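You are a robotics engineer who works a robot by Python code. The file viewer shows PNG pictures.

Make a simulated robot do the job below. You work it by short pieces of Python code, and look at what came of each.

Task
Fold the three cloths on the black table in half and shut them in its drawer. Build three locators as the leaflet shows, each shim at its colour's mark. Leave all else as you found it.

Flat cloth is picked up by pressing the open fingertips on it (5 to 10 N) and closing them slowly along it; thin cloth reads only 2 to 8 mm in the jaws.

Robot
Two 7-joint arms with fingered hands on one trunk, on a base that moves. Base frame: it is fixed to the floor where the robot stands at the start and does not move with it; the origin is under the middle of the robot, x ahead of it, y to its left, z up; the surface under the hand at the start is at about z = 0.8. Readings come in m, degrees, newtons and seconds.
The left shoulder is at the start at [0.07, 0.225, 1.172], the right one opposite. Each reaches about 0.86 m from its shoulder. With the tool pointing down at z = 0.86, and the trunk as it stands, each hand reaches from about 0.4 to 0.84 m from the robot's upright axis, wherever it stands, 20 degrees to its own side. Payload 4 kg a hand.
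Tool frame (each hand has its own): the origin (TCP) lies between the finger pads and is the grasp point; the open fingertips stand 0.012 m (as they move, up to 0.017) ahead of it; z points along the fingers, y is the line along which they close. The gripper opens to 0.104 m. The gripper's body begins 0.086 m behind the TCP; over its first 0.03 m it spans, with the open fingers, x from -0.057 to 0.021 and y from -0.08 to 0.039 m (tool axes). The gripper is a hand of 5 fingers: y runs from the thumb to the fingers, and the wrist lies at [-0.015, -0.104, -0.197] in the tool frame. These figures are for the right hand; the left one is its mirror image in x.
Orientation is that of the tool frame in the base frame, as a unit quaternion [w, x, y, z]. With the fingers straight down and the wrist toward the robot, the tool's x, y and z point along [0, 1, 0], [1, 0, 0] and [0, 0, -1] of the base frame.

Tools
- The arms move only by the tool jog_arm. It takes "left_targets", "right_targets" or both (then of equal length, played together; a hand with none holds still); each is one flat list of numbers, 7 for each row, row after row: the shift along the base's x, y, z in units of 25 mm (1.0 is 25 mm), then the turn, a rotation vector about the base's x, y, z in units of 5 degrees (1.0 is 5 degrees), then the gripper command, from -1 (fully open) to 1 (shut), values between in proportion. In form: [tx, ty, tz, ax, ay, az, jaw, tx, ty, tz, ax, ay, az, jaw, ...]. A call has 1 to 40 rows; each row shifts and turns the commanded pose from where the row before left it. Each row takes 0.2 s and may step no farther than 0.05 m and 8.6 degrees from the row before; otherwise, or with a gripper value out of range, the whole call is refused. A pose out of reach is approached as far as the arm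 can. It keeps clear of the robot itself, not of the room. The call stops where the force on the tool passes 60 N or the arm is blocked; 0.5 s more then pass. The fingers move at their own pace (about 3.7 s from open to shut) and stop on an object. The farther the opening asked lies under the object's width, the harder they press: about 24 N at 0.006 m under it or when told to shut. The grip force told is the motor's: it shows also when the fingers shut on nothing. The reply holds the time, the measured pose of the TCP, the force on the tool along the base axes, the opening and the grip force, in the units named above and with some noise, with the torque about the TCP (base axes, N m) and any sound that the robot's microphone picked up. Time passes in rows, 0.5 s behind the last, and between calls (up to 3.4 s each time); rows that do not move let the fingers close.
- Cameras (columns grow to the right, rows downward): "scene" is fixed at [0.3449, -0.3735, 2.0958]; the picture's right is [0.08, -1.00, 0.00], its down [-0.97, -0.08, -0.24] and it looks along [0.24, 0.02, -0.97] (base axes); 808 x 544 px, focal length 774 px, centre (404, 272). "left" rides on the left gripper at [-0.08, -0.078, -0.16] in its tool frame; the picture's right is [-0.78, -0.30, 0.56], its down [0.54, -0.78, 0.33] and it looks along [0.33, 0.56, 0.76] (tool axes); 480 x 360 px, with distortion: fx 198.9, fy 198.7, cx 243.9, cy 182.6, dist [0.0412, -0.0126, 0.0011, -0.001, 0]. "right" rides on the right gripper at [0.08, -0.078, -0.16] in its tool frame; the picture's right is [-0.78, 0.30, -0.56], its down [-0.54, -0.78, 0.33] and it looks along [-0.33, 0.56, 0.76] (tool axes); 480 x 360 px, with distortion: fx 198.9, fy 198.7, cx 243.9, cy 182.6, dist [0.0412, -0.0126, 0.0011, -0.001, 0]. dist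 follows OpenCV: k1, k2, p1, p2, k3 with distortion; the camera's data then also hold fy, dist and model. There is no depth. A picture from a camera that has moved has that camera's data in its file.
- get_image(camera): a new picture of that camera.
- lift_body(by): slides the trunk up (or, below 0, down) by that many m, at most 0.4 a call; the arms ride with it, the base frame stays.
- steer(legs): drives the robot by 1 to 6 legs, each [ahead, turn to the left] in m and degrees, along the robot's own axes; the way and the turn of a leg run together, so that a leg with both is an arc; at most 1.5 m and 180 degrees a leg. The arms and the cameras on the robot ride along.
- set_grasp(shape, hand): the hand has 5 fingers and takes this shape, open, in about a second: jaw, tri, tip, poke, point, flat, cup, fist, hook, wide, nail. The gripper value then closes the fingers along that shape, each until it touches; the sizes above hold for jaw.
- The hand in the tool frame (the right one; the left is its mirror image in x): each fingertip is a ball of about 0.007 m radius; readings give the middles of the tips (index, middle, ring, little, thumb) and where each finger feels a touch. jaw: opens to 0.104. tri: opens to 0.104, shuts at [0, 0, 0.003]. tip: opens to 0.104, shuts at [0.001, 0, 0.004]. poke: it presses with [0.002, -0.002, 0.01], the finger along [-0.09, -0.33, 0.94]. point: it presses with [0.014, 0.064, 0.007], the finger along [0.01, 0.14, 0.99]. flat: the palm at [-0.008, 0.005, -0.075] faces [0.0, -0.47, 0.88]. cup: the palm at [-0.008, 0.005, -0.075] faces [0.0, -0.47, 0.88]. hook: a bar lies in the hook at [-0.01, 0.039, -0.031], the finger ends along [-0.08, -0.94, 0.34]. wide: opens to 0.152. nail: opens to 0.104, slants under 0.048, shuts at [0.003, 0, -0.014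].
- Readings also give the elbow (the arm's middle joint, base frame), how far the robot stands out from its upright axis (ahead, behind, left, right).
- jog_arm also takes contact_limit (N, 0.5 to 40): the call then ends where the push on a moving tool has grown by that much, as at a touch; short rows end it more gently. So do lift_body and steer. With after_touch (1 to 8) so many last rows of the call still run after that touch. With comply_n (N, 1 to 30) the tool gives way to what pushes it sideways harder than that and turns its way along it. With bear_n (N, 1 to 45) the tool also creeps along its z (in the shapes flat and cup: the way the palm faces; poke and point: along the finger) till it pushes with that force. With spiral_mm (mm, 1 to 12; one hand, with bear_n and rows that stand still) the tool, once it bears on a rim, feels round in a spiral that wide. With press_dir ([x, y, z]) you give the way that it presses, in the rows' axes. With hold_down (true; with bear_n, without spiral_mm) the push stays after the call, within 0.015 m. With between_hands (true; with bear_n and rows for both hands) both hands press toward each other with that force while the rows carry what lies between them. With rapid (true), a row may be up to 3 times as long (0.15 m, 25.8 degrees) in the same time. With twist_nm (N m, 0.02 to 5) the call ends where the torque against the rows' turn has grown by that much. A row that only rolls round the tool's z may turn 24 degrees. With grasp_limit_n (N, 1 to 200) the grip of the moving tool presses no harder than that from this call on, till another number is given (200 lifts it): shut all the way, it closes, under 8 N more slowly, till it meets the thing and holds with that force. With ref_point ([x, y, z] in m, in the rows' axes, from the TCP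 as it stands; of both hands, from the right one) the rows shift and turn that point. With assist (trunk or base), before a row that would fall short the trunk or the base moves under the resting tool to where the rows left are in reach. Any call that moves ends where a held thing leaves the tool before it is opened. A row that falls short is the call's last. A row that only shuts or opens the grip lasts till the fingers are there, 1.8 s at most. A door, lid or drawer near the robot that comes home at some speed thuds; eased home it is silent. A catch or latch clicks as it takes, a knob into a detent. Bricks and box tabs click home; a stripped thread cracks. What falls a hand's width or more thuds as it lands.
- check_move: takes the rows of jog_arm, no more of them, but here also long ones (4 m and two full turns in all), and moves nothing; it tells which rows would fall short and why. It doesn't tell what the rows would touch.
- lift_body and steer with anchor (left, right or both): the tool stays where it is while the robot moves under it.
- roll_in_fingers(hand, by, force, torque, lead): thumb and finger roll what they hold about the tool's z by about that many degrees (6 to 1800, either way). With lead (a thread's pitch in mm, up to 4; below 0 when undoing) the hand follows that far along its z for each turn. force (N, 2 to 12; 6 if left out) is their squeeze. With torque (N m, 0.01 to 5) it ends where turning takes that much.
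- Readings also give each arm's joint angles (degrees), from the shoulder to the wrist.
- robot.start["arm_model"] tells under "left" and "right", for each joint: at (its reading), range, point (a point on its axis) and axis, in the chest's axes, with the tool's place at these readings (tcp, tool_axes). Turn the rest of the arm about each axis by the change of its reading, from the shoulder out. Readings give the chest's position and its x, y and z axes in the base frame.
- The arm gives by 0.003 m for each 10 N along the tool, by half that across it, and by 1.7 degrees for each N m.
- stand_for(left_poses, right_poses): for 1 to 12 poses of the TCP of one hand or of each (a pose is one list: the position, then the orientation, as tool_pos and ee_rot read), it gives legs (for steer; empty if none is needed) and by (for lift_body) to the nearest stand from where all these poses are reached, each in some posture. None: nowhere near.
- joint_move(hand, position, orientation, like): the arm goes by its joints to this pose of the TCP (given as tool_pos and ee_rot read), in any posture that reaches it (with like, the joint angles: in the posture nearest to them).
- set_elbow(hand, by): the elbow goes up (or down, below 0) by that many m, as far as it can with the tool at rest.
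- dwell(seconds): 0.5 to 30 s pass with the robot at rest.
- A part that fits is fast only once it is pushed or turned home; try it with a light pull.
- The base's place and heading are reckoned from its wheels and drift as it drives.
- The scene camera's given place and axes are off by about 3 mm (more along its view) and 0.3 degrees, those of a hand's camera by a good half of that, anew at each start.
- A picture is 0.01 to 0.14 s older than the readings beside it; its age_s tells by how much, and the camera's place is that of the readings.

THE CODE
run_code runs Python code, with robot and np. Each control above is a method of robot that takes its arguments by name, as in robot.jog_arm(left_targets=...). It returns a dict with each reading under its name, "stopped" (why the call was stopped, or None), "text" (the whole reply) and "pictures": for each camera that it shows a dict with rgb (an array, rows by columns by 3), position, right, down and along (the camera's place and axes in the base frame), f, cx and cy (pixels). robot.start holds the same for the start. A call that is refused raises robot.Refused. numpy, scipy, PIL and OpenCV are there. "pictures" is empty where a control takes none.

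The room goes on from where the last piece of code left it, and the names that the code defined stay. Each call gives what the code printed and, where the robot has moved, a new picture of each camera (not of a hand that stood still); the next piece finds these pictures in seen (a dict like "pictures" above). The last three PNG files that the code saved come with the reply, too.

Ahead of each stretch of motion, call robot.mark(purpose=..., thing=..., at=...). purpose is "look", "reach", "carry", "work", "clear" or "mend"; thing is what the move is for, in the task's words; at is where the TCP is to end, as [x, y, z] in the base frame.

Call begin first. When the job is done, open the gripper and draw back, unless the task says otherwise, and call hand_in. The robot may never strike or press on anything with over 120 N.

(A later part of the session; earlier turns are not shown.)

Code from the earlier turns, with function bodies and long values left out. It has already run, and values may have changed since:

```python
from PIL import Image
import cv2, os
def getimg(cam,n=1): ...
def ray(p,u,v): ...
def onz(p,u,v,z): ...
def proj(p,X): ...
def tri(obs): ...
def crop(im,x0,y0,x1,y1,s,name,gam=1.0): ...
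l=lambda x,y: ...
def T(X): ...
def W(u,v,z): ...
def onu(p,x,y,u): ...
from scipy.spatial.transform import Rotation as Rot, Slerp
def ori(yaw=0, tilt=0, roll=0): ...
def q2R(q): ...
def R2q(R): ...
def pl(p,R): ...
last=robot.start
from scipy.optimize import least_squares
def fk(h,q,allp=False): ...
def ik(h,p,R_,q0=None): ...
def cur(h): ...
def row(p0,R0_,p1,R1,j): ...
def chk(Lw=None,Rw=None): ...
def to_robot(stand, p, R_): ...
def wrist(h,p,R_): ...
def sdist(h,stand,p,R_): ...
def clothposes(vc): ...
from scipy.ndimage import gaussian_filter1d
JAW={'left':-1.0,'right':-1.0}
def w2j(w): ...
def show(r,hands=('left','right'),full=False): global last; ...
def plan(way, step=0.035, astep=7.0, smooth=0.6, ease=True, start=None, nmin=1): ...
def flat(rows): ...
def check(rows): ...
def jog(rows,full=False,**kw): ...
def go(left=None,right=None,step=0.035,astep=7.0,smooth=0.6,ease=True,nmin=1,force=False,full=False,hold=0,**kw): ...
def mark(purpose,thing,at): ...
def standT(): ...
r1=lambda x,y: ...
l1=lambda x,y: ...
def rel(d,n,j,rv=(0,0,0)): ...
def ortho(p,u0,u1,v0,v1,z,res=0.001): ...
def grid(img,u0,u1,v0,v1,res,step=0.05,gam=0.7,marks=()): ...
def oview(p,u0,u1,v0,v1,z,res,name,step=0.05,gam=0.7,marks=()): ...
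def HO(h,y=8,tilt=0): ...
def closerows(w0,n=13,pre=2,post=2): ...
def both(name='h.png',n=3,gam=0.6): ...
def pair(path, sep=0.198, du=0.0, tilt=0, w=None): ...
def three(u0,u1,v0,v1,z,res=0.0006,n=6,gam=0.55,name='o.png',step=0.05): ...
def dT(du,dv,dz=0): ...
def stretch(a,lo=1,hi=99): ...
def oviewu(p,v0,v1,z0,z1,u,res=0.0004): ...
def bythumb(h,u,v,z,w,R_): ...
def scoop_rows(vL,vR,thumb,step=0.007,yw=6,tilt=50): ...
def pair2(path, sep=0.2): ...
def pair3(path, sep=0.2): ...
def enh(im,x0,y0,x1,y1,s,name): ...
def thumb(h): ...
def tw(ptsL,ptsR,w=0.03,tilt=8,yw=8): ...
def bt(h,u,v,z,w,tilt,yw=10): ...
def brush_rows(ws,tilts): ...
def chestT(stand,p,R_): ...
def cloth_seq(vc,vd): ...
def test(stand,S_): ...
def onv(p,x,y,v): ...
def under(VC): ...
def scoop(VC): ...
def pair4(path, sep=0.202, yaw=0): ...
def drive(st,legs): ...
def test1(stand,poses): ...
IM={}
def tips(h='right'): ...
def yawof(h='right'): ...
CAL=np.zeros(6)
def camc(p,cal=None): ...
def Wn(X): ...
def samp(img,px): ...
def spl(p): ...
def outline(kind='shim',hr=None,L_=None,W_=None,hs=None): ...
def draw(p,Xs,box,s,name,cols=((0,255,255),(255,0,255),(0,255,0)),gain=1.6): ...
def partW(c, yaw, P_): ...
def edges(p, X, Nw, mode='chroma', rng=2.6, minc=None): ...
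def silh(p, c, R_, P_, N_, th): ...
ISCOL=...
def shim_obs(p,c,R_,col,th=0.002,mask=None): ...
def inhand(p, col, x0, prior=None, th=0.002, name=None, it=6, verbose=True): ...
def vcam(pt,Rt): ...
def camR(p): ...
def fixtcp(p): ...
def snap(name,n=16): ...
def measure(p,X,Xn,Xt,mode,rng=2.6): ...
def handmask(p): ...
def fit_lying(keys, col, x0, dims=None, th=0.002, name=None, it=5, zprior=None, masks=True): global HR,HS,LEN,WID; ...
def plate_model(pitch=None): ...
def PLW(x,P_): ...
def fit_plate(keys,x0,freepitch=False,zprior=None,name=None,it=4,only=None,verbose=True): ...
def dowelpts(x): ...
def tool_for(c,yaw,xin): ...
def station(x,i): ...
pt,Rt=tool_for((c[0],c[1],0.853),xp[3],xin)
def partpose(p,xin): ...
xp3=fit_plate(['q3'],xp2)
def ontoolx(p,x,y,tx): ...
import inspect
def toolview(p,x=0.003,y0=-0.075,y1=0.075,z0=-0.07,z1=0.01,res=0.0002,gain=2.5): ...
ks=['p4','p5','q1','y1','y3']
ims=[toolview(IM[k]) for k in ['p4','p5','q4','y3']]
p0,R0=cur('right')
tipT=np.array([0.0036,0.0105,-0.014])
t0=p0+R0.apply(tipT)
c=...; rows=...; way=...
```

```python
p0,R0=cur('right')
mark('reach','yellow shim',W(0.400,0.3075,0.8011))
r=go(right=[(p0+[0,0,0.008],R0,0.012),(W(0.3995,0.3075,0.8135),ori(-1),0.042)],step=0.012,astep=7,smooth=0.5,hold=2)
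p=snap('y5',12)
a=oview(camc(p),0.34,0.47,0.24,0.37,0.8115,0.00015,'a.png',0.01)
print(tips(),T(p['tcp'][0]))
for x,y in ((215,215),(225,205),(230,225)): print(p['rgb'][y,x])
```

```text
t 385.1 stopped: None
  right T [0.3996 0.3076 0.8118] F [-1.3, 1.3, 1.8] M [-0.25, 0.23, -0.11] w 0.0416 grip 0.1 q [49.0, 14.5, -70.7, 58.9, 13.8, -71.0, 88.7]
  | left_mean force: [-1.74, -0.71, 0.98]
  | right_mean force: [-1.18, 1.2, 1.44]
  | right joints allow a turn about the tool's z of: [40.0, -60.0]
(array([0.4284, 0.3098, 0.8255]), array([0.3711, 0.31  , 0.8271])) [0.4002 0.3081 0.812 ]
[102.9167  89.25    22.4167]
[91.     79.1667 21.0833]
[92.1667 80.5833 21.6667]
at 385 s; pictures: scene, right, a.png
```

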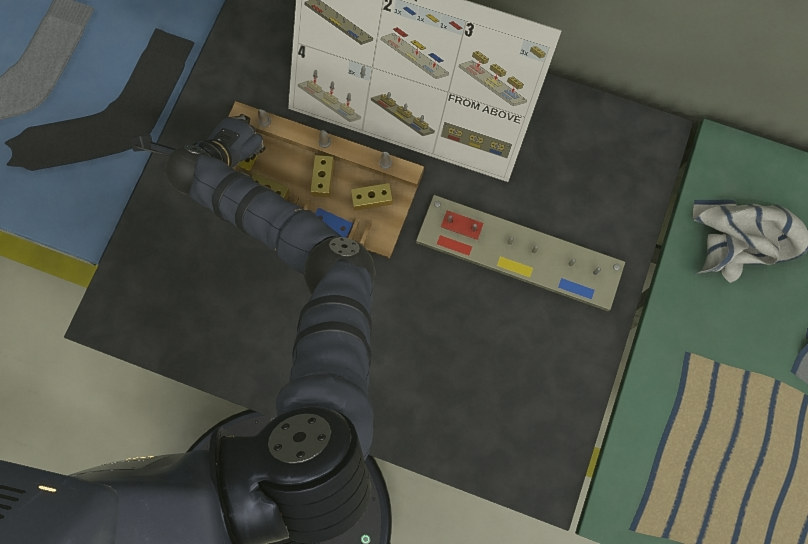

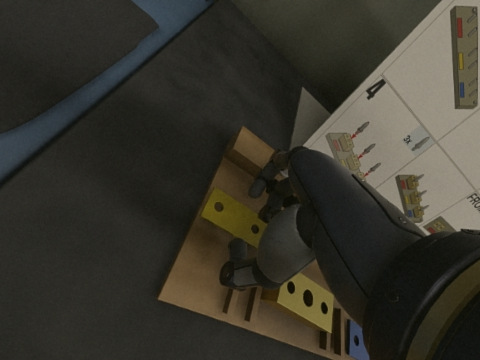

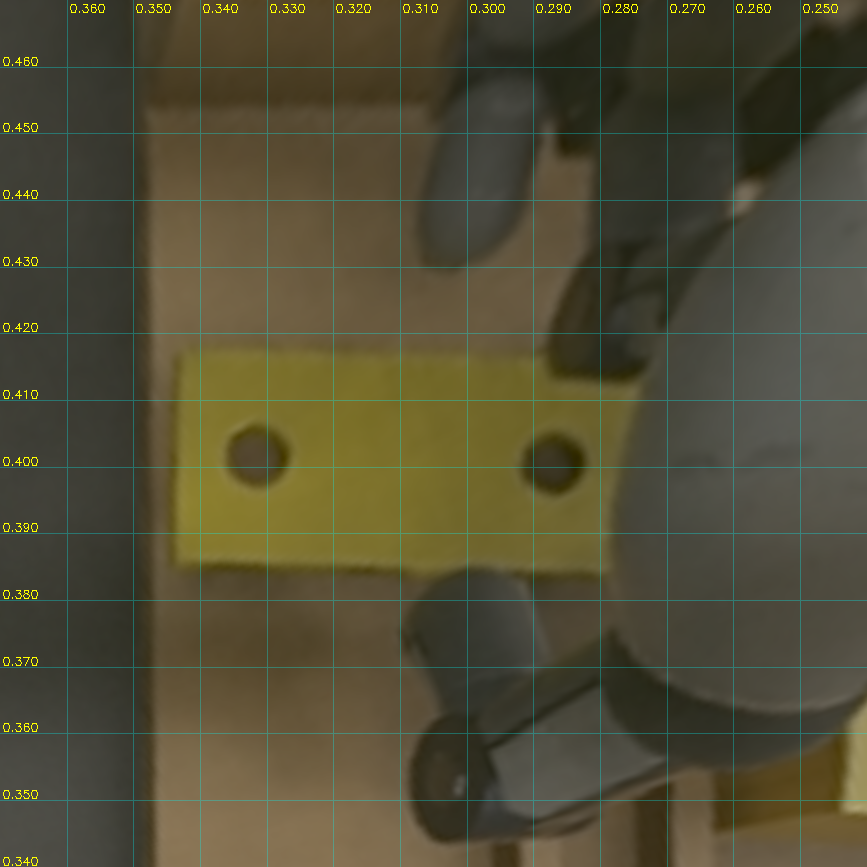

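```python
ISCOL['yellow']=lambda c:(c[:,1]>0.8*c[:,0])&(c[:,2]<0.40*c[:,1])&(c[:,0]>35)
xy_=fit_lying(['y5'],'yellow',(0.401,0.3093,0.8115,-1.4),0.003,(0.8115,0.0001),'a.png')
print(yawof() if False else '')
pt,Rt=IM['p4']['tcp']; print(T(pt), (ori(0).inv()*Rt).as_rotvec(degrees=True))
a=oview(camc(IM['p4']),0.35,0.48,0.24,0.37,0.8105,0.00015,'b.png',0.01)
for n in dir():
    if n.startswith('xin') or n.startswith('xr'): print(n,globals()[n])
```

```text
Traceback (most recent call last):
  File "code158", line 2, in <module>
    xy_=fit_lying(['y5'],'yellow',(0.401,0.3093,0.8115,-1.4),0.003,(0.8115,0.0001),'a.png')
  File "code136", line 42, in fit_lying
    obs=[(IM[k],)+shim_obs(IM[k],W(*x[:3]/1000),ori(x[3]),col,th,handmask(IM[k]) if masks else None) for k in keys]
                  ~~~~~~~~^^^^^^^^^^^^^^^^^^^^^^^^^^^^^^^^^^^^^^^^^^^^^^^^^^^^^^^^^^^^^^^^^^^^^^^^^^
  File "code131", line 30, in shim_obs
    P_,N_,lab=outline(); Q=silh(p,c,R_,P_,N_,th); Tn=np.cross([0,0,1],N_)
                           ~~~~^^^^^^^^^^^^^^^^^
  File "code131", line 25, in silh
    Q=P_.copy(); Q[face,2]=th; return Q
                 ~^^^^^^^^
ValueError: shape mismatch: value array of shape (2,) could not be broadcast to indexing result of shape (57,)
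at 385 s; pictures: none, as the robot has not moved
```

```python
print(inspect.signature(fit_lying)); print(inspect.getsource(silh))
xy_=fit_lying(['y5'],'yellow',(0.401,0.3093,0.8115,-1.4),th=0.003,zprior=(0.8115,0.0001),name='a.png')
pt,Rt=IM['p4']['tcp']; print(T(pt), (ori(0).inv()*Rt).as_rotvec(degrees=True))
a=oview(camc(IM['p4']),0.35,0.48,0.24,0.37,0.8105,0.00015,'b.png',0.01)
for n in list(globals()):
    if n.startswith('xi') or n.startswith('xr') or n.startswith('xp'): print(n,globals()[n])
print(CAL)
```

```text
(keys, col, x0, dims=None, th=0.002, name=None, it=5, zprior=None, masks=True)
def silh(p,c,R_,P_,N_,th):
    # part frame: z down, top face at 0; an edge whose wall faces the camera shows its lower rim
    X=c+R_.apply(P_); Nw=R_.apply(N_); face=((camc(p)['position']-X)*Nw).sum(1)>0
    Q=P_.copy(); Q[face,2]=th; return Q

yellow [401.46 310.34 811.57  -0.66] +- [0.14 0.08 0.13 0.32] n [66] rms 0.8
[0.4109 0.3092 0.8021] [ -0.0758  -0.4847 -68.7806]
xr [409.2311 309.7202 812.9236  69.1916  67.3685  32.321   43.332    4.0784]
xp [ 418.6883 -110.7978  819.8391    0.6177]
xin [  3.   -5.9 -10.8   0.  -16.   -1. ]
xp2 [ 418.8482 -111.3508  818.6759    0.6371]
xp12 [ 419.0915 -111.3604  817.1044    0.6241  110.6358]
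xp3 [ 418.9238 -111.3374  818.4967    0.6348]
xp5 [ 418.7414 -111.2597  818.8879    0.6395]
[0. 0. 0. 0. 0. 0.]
at 385 s; pictures: a.png, b.png
```

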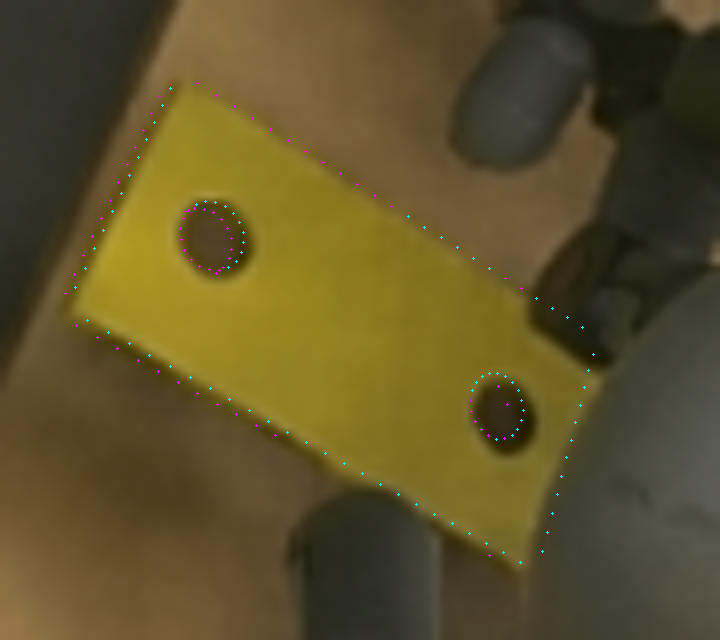

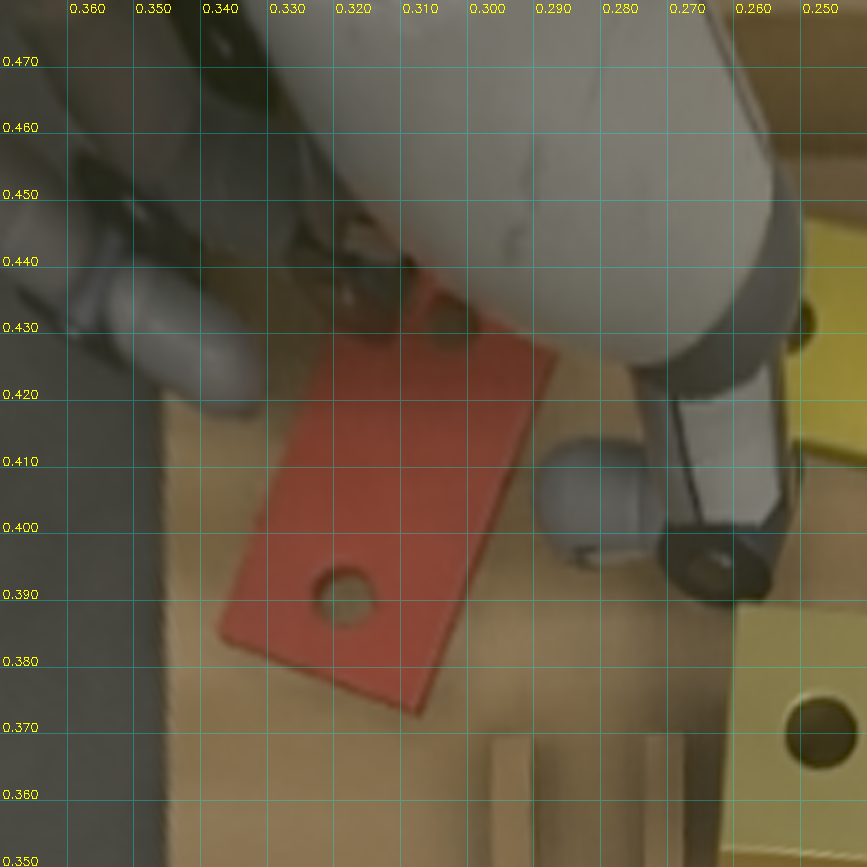

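```python
print((ori(-1).inv()*cur('right')[1]).as_rotvec(degrees=True),last['right_fingertips'])
Rg=ori(-1.3)*Rot.from_rotvec([-0.6,0,0],degrees=True)
mark('reach','yellow shim',W(0.4003,0.3105,0.8011))
r=go(right=[(W(0.4003,0.3103,0.8045),Rg,None)],step=0.005)
r=jog({'right':rel([0,0,0],7,JAW['right'])},bear_n=3)
print(tips())
p=snap('y6',8)
a=oview(camc(p),0.34,0.47,0.24,0.37,0.8115,0.00015,'a.png',0.01)
```

```text
[-0.0684  0.0919 -0.039 ] [[0.0027, 0.0288, -0.0137], [-0.0094, -0.0047, -0.0465], [-0.0252, -0.0066, -0.0547], [-0.0362, -0.0082, -0.0622], [0.002, -0.0285, -0.0153]]
t 386.1 stopped: None
  right T [0.4007 0.3103 0.8051] F [-0.7, -0.8, 0.9] M [0.02, 0.26, 0.11] w 0.0416 grip 0.0 q [48.8, 13.3, -70.7, 56.6, 12.9, -69.9, 89.6]
  | right joints allow a turn about the tool's z of: [40.0, -60.0]
t 387.7 stopped: None
  right T [0.4001 0.3102 0.803 ] F [-1.5, 1.3, 1.0] M [-0.23, -0.01, -0.02] w 0.0416 grip 0.0 q [48.6, 13.1, -70.8, 56.2, 12.7, -69.6, 89.7]
  | left_mean force: [-1.75, -0.7, 0.95]
  | right_mean force: [-0.3, -0.08, 1.75]
  | right joints allow a turn about the tool's z of: [40.0, -60.0]
(array([0.4288, 0.3121, 0.817 ]), array([0.3715, 0.313 , 0.818 ]))
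at 388 s; pictures: scene, right, a.png
```

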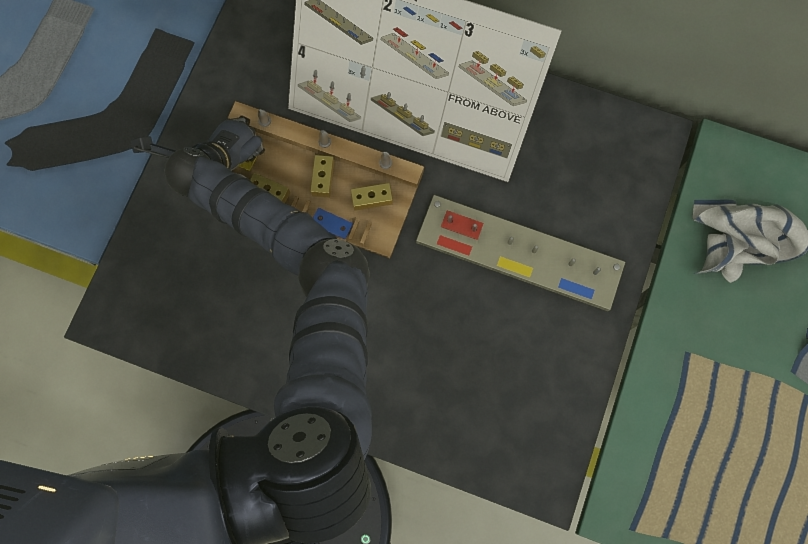

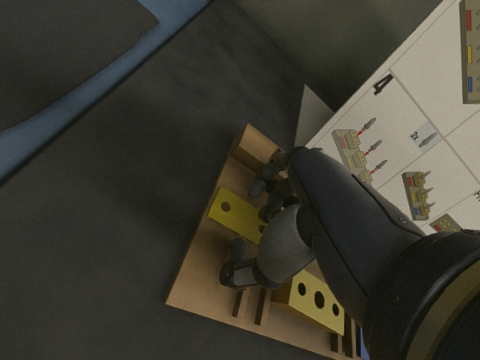

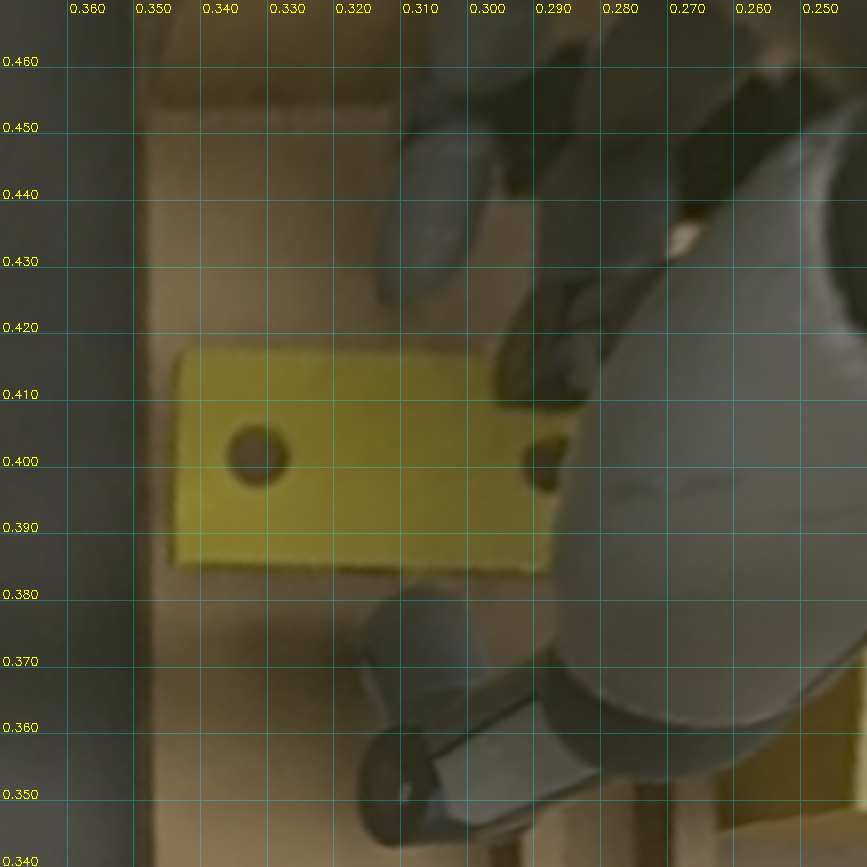

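```python
r=jog({'right':rel(dT(0.0003,-0.0004,-0.0015),2,JAW['right'])+rel([0,0,0],5,JAW['right'])},bear_n=4)
print(tips())
```

```text
t 389.3 stopped: None
  right T [0.4003 0.3103 0.801 ] F [-1.8, 2.5, 4.2] M [-0.25, 0.04, -0.09] w 0.0421 grip 0.1 q [48.5, 12.9, -70.7, 55.7, 12.6, -69.2, 89.7]
  | left_mean force: [-1.76, -0.72, 0.94]
  | right_mean force: [-1.69, 1.82, 3.93]
  | right_touch: [[0.0048, 0.0256, -0.0057], -, -, -, [-0.0021, -0.0237, -0.0078]]
  | right joints allow a turn about the tool's z of: [40.0, -60.0]
(array([0.4283, 0.3098, 0.8154]), array([0.371 , 0.3115, 0.816 ]))
at 389 s; pictures: scene
```

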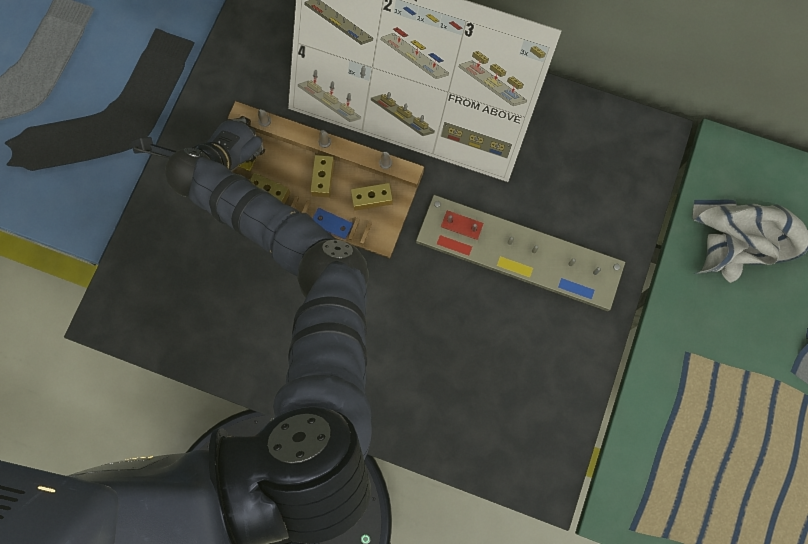

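```python
r=jog({'right':[[0]*6+[1.0]]*3},bear_n=3,grasp_limit_n=5)
print(last['right_fingertips'])
if 0.02<last['right_gripper_width']<0.04:
    mark('carry','yellow shim',W(0.4185,-0.2205,0.85))
    r=jog({'right':rel([0,0,0.032],4,1.0)})
    print(last['right_fingertips'])
p=snap('y7',12)
enh(p,170,165,300,275,8,'a.png')
```

```text
t 391.4 stopped: None
  right T [0.4002 0.3105 0.8014] F [-1.9, 1.6, 3.2] M [-0.28, 0.08, -0.08] w 0.0262 grip 4.9 q [48.6, 12.9, -70.7, 55.7, 12.6, -69.3, 89.7]
  | left_mean force: [-1.75, -0.72, 0.95]
  | right_mean force: [-1.99, 1.62, 3.12]
  | right_touch: [[0.0004, 0.0129, -0.0088], -, -, -, [0.0, -0.0186, -0.0089]]
  | right joints allow a turn about the tool's z of: [40.0, -60.0]
[[0.003, 0.0184, -0.013], [-0.009, -0.0041, -0.0535], [-0.0247, -0.0065, -0.0621], [-0.0357, -0.0077, -0.0669], [0.0021, -0.0252, -0.0152]]
t 392.6 stopped: None
  right T [0.4005 0.3105 0.8325] F [-1.1, 0.2, 0.4] M [-0.06, 0.06, -0.1] w 0.0258 grip 4.9 q [49.6, 15.2, -69.2, 62.2, 13.6, -74.3, 88.3]
  | right_touch: [[-0.0017, 0.0112, -0.0075], -, -, -, [-0.0018, -0.0187, -0.0067]]
  | right joints allow a turn about the tool's z of: [40.0, -70.0]
[[0.0027, 0.017, -0.0127], [-0.0092, -0.0029, -0.0565], [-0.0252, -0.006, -0.064], [-0.037, -0.0068, -0.0687], [0.0026, -0.0252, -0.0137]]
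at 393 s; pictures: scene, right, a.png
```

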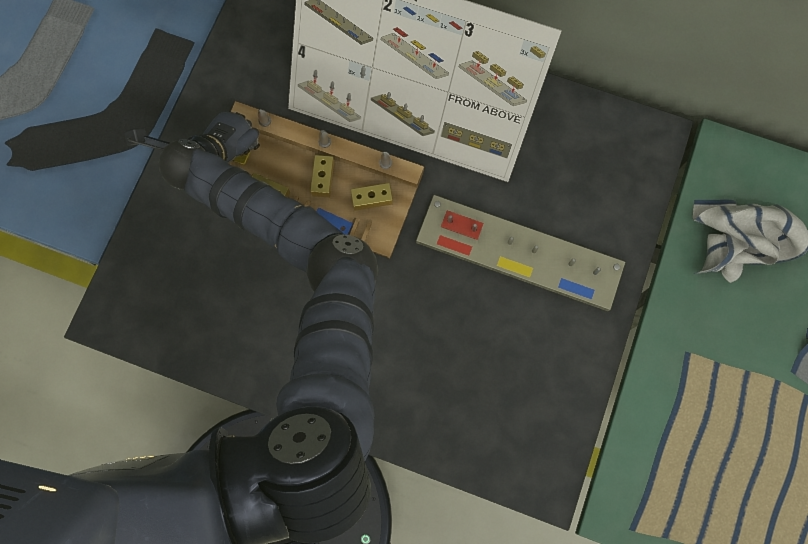

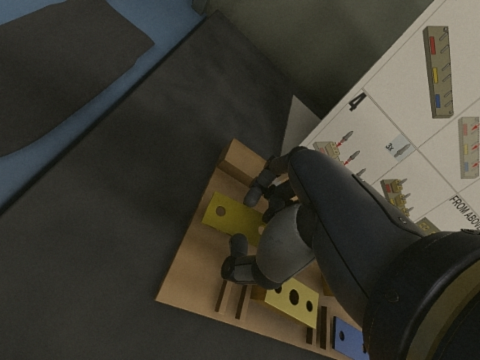

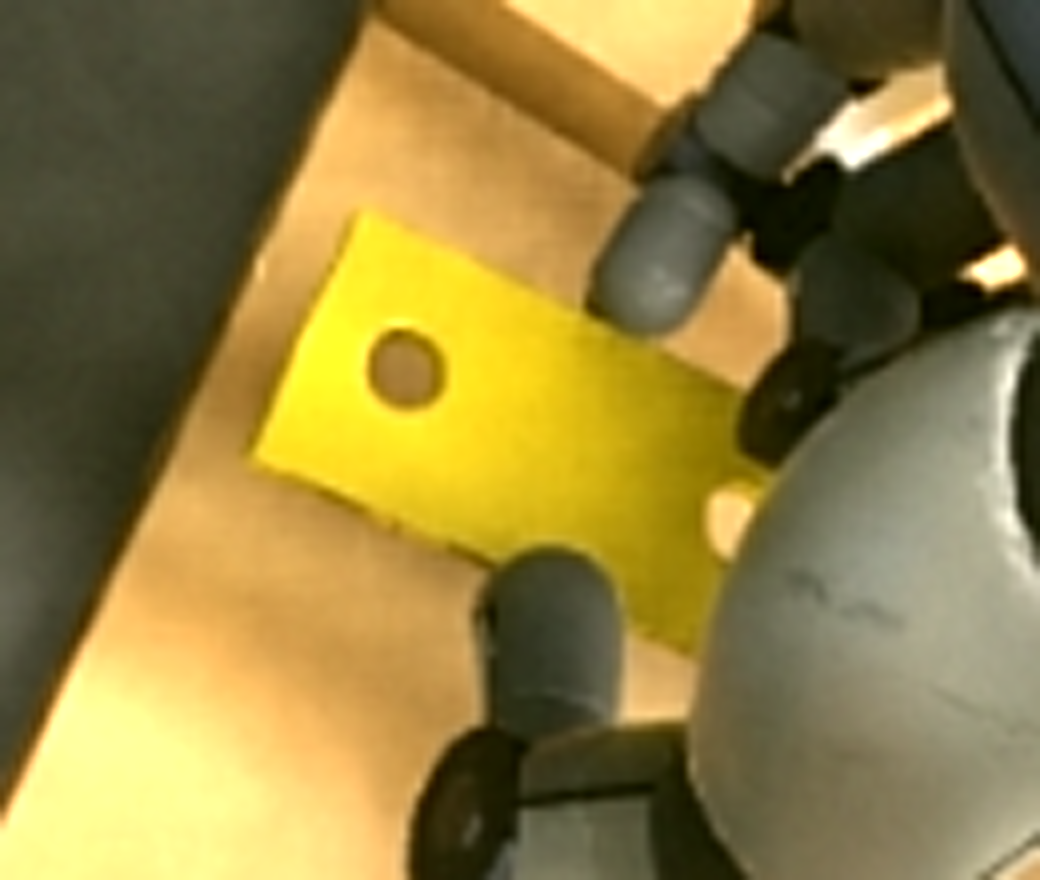

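```python
p=IM['y7']
for x,y in ((215,215),(225,205),(230,225),(200,200),(210,235),(235,195)): print(p['rgb'][y,x])
for x0 in ([0,-4,-11.5,0,0,0],[0,-4,-11.5,0,-10,0],[0,-4,-11.5,0,10,0]):
    xi=inhand(p,'yellow',x0,prior=([0,-4,-11.5,0,0,0],[5,5,0.5,3,20,5]),th=0.003,name='a.png',it=10)
```

```text
[96.0833 84.1667 26.3333]
[90.     78.3333 22.5   ]
[82.5    71.9167 20.8333]
[48.4167 38.9167 20.8333]
[75.5    60.6667 36.3333]
[75.5833 60.3333 37.3333]
in hand [  2.41  -4.64 -10.51  -3.36 -16.17  -0.5 ] +- [0.2  0.27 0.6  1.67 1.78 0.42] n 56 rms px 0.47
in hand [  1.52  -5.05 -11.94   4.2   -3.1   -4.86] +- [0.23 0.25 0.52 0.76 0.68 0.32] n 57 rms px 0.51
in hand [  2.27  -4.43  -9.98  -5.29 -18.22  -0.26] +- [0.18 0.25 0.56 2.02 2.22 0.44] n 57 rms px 0.45
at 393 s; pictures: a.png
```

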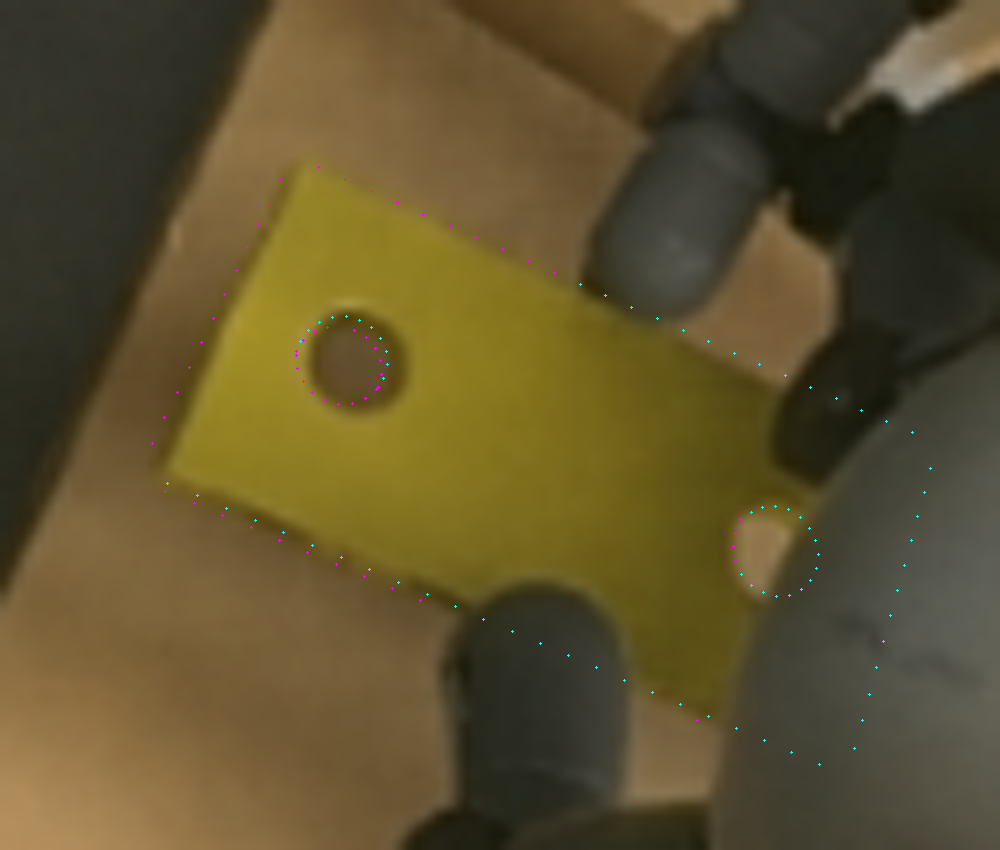

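```python
FEAT={'yellow':np.array([0.0,1,-1]),'blue':np.array([-1,0,1.]),'block':np.array([0,1,0.])}
def edge2(p,X,Xn,Xt,feat,rng=2.5):
    pc=camc(p); a=proj(pc,X); t=proj(pc,Xt)-a; t/=np.linalg.norm(t,axis=1,keepdims=True)
    n=np.stack([t[:,1],-t[:,0]],1); s_=np.sign(((proj(pc,Xn)-a)*n).sum(1)); n*=s_[:,None]
    ss=np.linspace(-rng,rng,41); 
    c=0
    for dt in (-0.4,0,0.4):
        px=a[:,None,:]+ss[None,:,None]*n[:,None,:]+dt*t[:,None,:]
        c=c+samp(spl(p),px)/3
    f=c@feat; g=-np.gradient(gaussian_filter1d(f,2.0,axis=1,mode='nearest'),ss,axis=1)
    k=np.argmax(g[:,2:-2],1)+2; i=np.arange(len(a))
    y0,y1,y2=g[i,k-1],g[i,k],g[i,k+1]; den=y0-2*y1+y2
    off=ss[k]+np.where(den<0,0.5*(y0-y2)/np.where(den<0,den,-1),0).clip(-1,1)*(ss[1]-ss[0])
    return a+off[:,None]*n,n,y1,c[:,:4].mean(1),c[:,-4:].mean(1)
def obs2(p,c,R_,P_,N_,col,mask=None,gmin=6):
    Tn=np.cross([0,0,1],N_); f=lambda A:c+R_.apply(A)
    m,n,g,ins,out=edge2(p,f(P_),f(P_+N_*0.001),f(P_+Tn*0.001),FEAT[col])
    ok=(g>gmin)&ISCOL[col](ins)
    if mask is not None: ok&=~mask(proj(camc(p),f(P_)))
    return ok,m,n
def template(key,col,x0,kind='shim',hr=0.0045,it=4,mask=None):
    p=IM[key]; P_,N_,lab=outline(kind,hr=hr); x=np.array(x0,float); mask=mask or handmask(p)
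    for i in range(it):
        ok,m,n=obs2(p,W(*x[:3]),ori(x[3]),P_,N_,col,mask)
        res=lambda y:((proj(camc(p),W(y[0]/1000,y[1]/1000,y[3]/1000)+ori(y[2]).apply(P_[ok]))-m[ok])*n[ok]).sum(1)/0.2
        s_=least_squares(res,[x[0]*1000,x[1]*1000,x[3],x[2]*1000],loss='soft_l1'); x=np.array([s_.x[0]/1000,s_.x[1]/1000,s_.x[3]/1000,s_.x[2]])
    print('template',np.round(x*[1000,1000,1000,1],2),ok.sum(),'rms',np.sqrt(np.mean(s_.fun**2))*0.2,{l:(int((lab[ok]==l).sum()),round(float(np.mean(s_.fun[lab[ok]==l]*0.2)),2)) for l in set(lab[ok])})
    return x
def inhand2(p,col,x0,prior,kind='shim',hr=0.0045,it=6,name=None,mask=None,box=(185,175,285,260)):
    pt,Rt=p['tcp']; x=np.array(x0,float); hm=mask or handmask(p); P_,N_,lab=outline(kind,hr=hr)
    pose=lambda x:(pt+Rt.apply(x[:3]/1000),Rt*Rot.from_rotvec(x[3:],degrees=True))
    for i in range(it):
        ok,m,n=obs2(p,*pose(x),P_,N_,col,hm)
        def res(x):
            c,R_=pose(x); e=((proj(camc(p),c+R_.apply(P_[ok]))-m[ok])*n[ok]).sum(1)/0.2
            return np.r_[e,(x-np.array(prior[0]))/np.array(prior[1])]
        s_=least_squares(res,x,loss='soft_l1'); x=s_.x
    sd=np.sqrt(np.diag(np.linalg.inv(s_.jac.T@s_.jac))); e=s_.fun[:ok.sum()]*0.2
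    print('in hand',np.round(x,2),'+-',np.round(sd,2),'n',ok.sum(),'rms px',round(float(np.sqrt(np.mean(e**2))),3),{str(l):(int((lab[ok]==l).sum()),round(float(np.mean(e[lab[ok]==l])),2)) for l in set(lab[ok])})
    if name:
        c,R_=pose(x); draw(p,[c+R_.apply(P_),c+R_.apply(P_[ok])],box,10,name)
    return x
for k in ('y5','y6'): xt=template(k,'yellow',(0.401,0.3093,0.8115,-1.4))
pt,Rt=IM['y6']['tcp']; xl=np.r_[Rt.inv().apply(W(*xt[:3])-pt)*1000,(Rt.inv()*ori(xt[3])).as_rotvec(degrees=True)]; print(xl)
_=inhand2(IM['y6'],'yellow',xl,(xl,[5,5,0.5,3,20,5]),name='b.png')
for x0 in ([0,-4,-11.5,0,0,0],[1,-4.5,-11.5,0,-12,0],[0,-4,-11.5,0,10,0]):
    xi=inhand2(IM['y7'],'yellow',x0,([0,-4,-12,0,0,0],[5,5,0.7,3,20,5]),name='a.png',it=8)
```

```text
template [399.86 310.57 813.56  -1.48] 77 rms 0.3449315643583649 {np.str_('h-'): (20, -0.14), np.str_('y+'): (15, 0.34), np.str_('h+'): (20, -0.16), np.str_('x+'): (12, -0.07), np.str_('y-'): (10, 0.2)}
template [399.88 310.56 813.36  -1.61] 57 rms 0.3453956199437931 {np.str_('h-'): (6, -0.67), np.str_('y+'): (8, 0.15), np.str_('h+'): (20, -0.28), np.str_('x+'): (12, -0.08), np.str_('y-'): (11, 0.17)}
[ -0.2662  -0.8454 -10.2013   0.5612  -0.1745  -0.0366]
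in hand [ -0.33  -1.08 -10.67   1.95  -1.77   0.83] +- [0.24 0.31 0.53 0.59 0.53 0.28] n 57 rms px 0.256 {'h-': (6, -0.13), 'y+': (8, -0.08), 'h+': (20, -0.27), 'x+': (12, -0.01), 'y-': (11, -0.02)}
in hand [ 1.08 -4.37 -9.5  -0.05 -9.91 -1.63] +- [0.36 0.5  1.1  0.98 1.24 0.43] n 51 rms px 0.186 {'h+': (20, -0.09), 'y+': (10, 0.01), 'y-': (9, -0.08), 'x+': (12, 0.07)}
in hand [ 1.08 -4.37 -9.5  -0.05 -9.91 -1.63] +- [0.36 0.5  1.1  0.98 1.24 0.43] n 51 rms px 0.186 {'h+': (20, -0.09), 'y+': (10, 0.01), 'y-': (9, -0.08), 'x+': (12, 0.07)}
in hand [ 1.08 -4.37 -9.5  -0.05 -9.91 -1.63] +- [0.36 0.5  1.1  0.98 1.24 0.43] n 51 rms px 0.186 {'h+': (20, -0.09), 'y+': (10, 0.01), 'y-': (9, -0.08), 'x+': (12, 0.07)}
at 393 s; pictures: b.png, a.png
```

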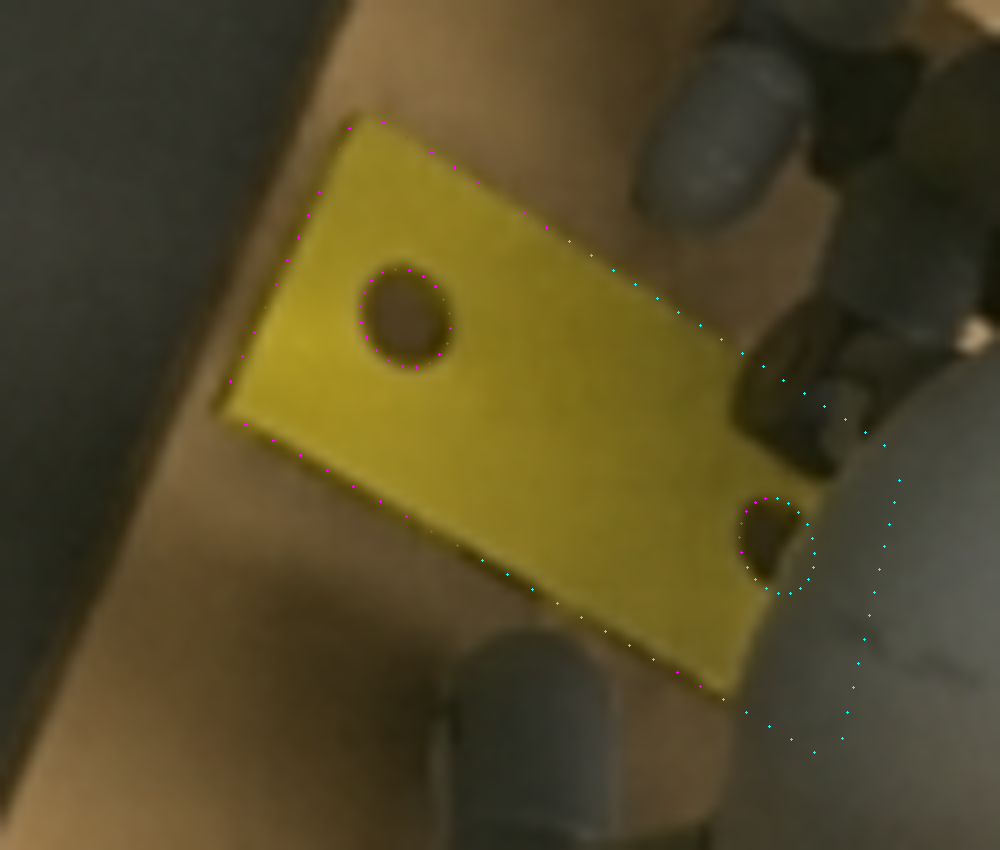

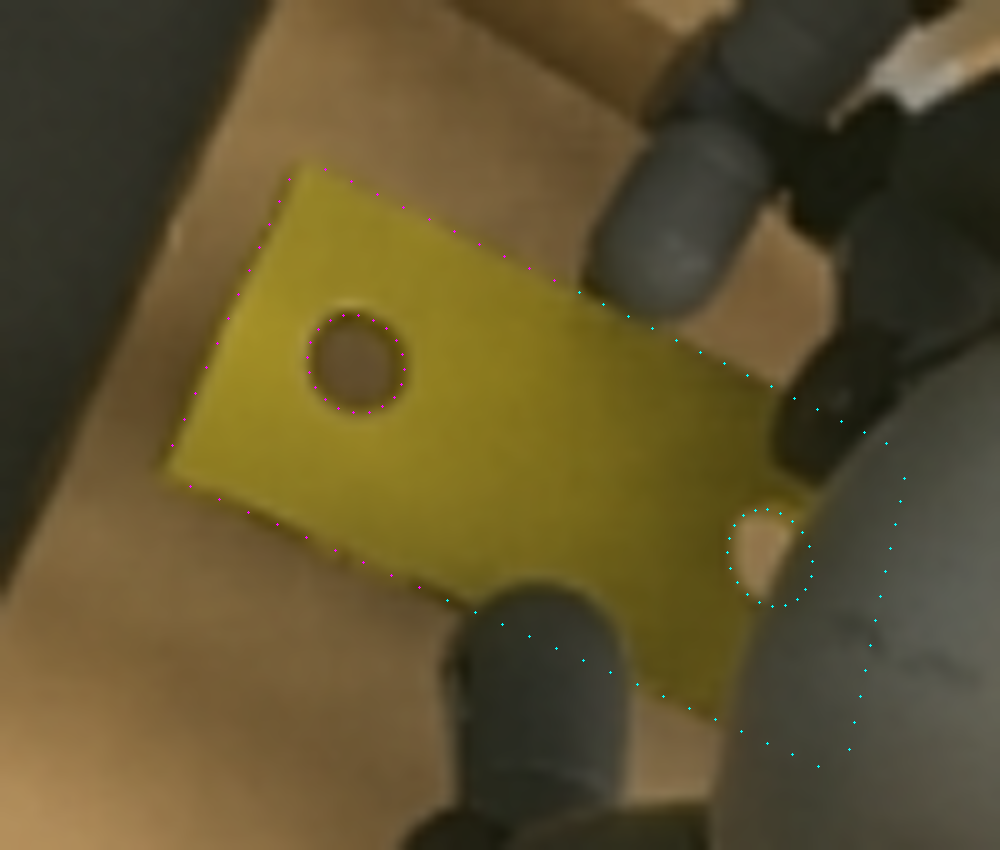

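```python
def edge3(p,X,Xn,Xt,ff,rng=2.5):
    pc=camc(p); a=proj(pc,X); t=proj(pc,Xt)-a; t/=np.linalg.norm(t,axis=1,keepdims=True)
    n=np.stack([t[:,1],-t[:,0]],1); s_=np.sign(((proj(pc,Xn)-a)*n).sum(1)); n*=s_[:,None]
    ss=np.linspace(-rng,rng,41); c=0
    for dt in (-0.4,0,0.4): c=c+samp(spl(p),a[:,None,:]+ss[None,:,None]*n[:,None,:]+dt*t[:,None,:])/3
    f=ff(c); g=-np.gradient(gaussian_filter1d(f,2.0,axis=1,mode='nearest'),ss,axis=1)
    k=np.argmax(g[:,2:-2],1)+2; i=np.arange(len(a))
    y0,y1,y2=g[i,k-1],g[i,k],g[i,k+1]; den=y0-2*y1+y2
    off=ss[k]+np.where(den<0,0.5*(y0-y2)/np.where(den<0,den,-1),0).clip(-1,1)*(ss[1]-ss[0])
    return a+off[:,None]*n,n,y1,c[:,:4].mean(1),c[:,-4:].mean(1)
def bias_model(key,col,xt,kind='shim',hr=0.0045,mask=None):
    p=IM[key]; P_,N_,lab=outline(kind,hr=hr); c=W(*xt[:3]); R_=ori(xt[3])
    ok,m,n=obs2(p,c,R_,P_,N_,col,mask or handmask(p))
    Q=np.array([R_.inv().apply(onz(camc(p),a,b,xt[2])-c) for a,b in m]); d=((Q-P_)*N_).sum(1)
    D=np.zeros(len(P_))
    for l in set(lab):
        s=(lab==l)
        if (s&ok).sum()<3: continue
        if l[0]=='h':
            A=np.c_[np.ones(len(P_)),N_[:,:2]]; co=np.linalg.lstsq(A[s&ok],d[s&ok],rcond=None)[0]; D[s]=A[s]@co; print(l,np.round(co*1000,2))
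        else: D[s]=np.median(d[s&ok]); print(l,round(D[s][0]*1000,2))
    return P_+N_*D[:,None],N_,lab
xt5=template('y5','yellow',(0.401,0.3093,0.8115,-1.4))
MY=bias_model('y5','yellow',xt5)
def inhand3(p,col,M,x0,prior,it=6,name=None,mask=None,box=(185,175,285,260),extra=True):
    pt,Rt=p['tcp']; x=np.array(x0,float); hm=mask or handmask(p); P_,N_,lab=M; Tn=np.cross([0,0,1],N_)
    pose=lambda x:(pt+Rt.apply(x[:3]/1000),Rt*Rot.from_rotvec(x[3:],degrees=True))
    for i in range(it):
        c,R_=pose(x); ok,m,n=obs2(p,c,R_,P_,N_,col,hm)
        if extra:
            f=lambda A:c+R_.apply(A)
            m2,n2,g,ins,out=edge3(p,f(P_),f(P_+N_*0.001),f(P_+Tn*0.001),lambda c:-c[...,2])
            o2=(lab=='h-')&~ok&(g>5)&ISCOL[col](ins)&~hm(proj(camc(p),f(P_)))&(N_[:,0]<0.2)
            m[o2]=m2[o2]; n[o2]=n2[o2]; ok=ok|o2
        def res(x):
            c,R_=pose(x); e=((proj(camc(p),c+R_.apply(P_[ok]))-m[ok])*n[ok]).sum(1)/0.2
            return np.r_[e,(x-np.array(prior[0]))/np.array(prior[1])]
        s_=least_squares(res,x,loss='soft_l1'); x=s_.x
    sd=np.sqrt(np.diag(np.linalg.inv(s_.jac.T@s_.jac))); e=s_.fun[:ok.sum()]*0.2
    print('in hand',np.round(x,2),'+-',np.round(sd,2),'n',ok.sum(),'rms px',round(float(np.sqrt(np.mean(e**2))),3),{str(l):(int((lab[ok]==l).sum()),round(float(np.mean(e[lab[ok]==l])),2)) for l in set(lab[ok])})
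    if name:
        c,R_=pose(x); draw(p,[c+R_.apply(P_),c+R_.apply(P_[ok])],box,10,name)
    return x
_=inhand3(IM['y6'],'yellow',MY,xl,(xl,[5,5,0.7,3,20,5]),extra=False)
for ex in (False,True):
    xi=inhand3(IM['y7'],'yellow',MY,[1,-4.5,-10.5,0,-8,0],([0,-4,-11,0,0,0],[5,5,0.7,3,20,5]),name='a.png',it=8,extra=ex)
```

```text
template [399.86 310.57 813.56  -1.48] 77 rms 0.3449315643583649 {np.str_('h-'): (20, -0.14), np.str_('y+'): (15, 0.34), np.str_('h+'): (20, -0.16), np.str_('x+'): (12, -0.07), np.str_('y-'): (10, 0.2)}
h- [ 0.14 -0.42  0.18]
y+ -0.25
h+ [ 0.16  0.08 -0.03]
x+ 0.05
y- -0.23
in hand [ -0.14  -1.12 -10.62   0.61  -0.2    0.11] +- [0.25 0.32 0.54 0.61 0.5  0.28] n 56 rms px 0.198 {'h-': (5, -0.04), 'y+': (8, -0.06), 'h+': (20, -0.13), 'x+': (12, -0.01), 'y-': (11, -0.01)}
in hand [  1.39  -4.92 -10.47  -1.25  -9.05  -1.9 ] +- [0.25 0.36 0.71 0.8  1.37 0.44] n 50 rms px 0.188 {'h+': (20, 0.03), 'y+': (10, 0.03), 'y-': (8, -0.06), 'x+': (12, 0.09)}
in hand [  1.29  -4.6  -10.01  -1.42  -8.72  -2.36] +- [0.31 0.36 0.68 0.91 0.86 0.31] n 55 rms px 0.185 {'h-': (5, 0.02), 'y+': (10, 0.04), 'h+': (20, 0.04), 'x+': (12, 0.09), 'y-': (8, -0.08)}
at 393 s; pictures: a.png
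```

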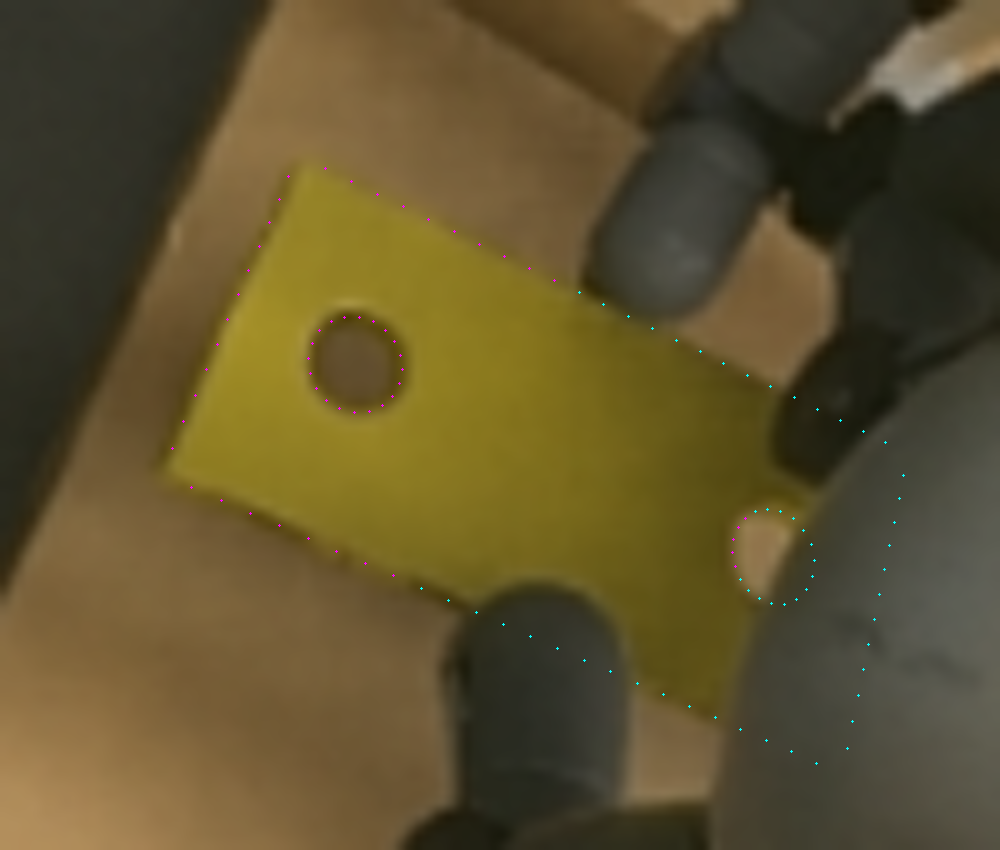

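```python
xin=np.array([1.4,-4.9,-10.6,-1,-9,-2.2])
st=station(xp3,1); print(st)
pt,Rt=tool_for((st[0],st[1],0.91),0.63,xin)
p0,R0=cur('right')
mark('carry','yellow shim',tool_for((st[0],st[1],0.845),0.63,xin)[0])
r=go(right=[(W(0.395,0.285,0.895),R0,0.0),(W(0.395,0.0,0.91),Rt,0.0),(pt,Rt,0.0)],step=0.035,smooth=0.8,hold=1)
p=snap('y8',16)
xi=inhand3(p,'yellow',MY,xin,([0,-4,-10.7,0,0,0],[5,5,0.5,3,20,5]),name='a.png',it=8,extra=True)
xq=fit_plate(['y8'],xp3,name='b.png')
```

```text
[ 0.4201 -0.2205  0.8185]
t 396.8 stopped: None
  right T [ 0.4251 -0.2212  0.8996] F [-2.2, 0.7, 0.0] M [-0.28, 0.0, -0.12] w 0.0258 grip 5.2 q [17.2, 98.4, -68.3, 96.9, 21.5, -13.7, 104.9]
  | right_touch: [[-0.0011, 0.0128, -0.0072], -, -, -, [-0.0022, -0.0187, -0.0064]]
  | right joints allow a turn about the tool's z of: [160.0, -360.0]
in hand [  1.25  -4.7   -9.83  -3.12 -13.26  -2.23] +- [0.19 0.25 0.5  0.83 0.87 0.3 ] n 56 rms px 0.311 {'h-': (3, -0.02), 'y+': (11, -0.05), 'h+': (20, -0.35), 'x+': (12, 0.07), 'y-': (10, -0.01)}
plate [ 418.51 -112.04  818.84    0.63] +- [0.05 0.07 0.16 0.02] n [116] rms 0.22
at 397 s; pictures: scene, right, a.png, b.png
```

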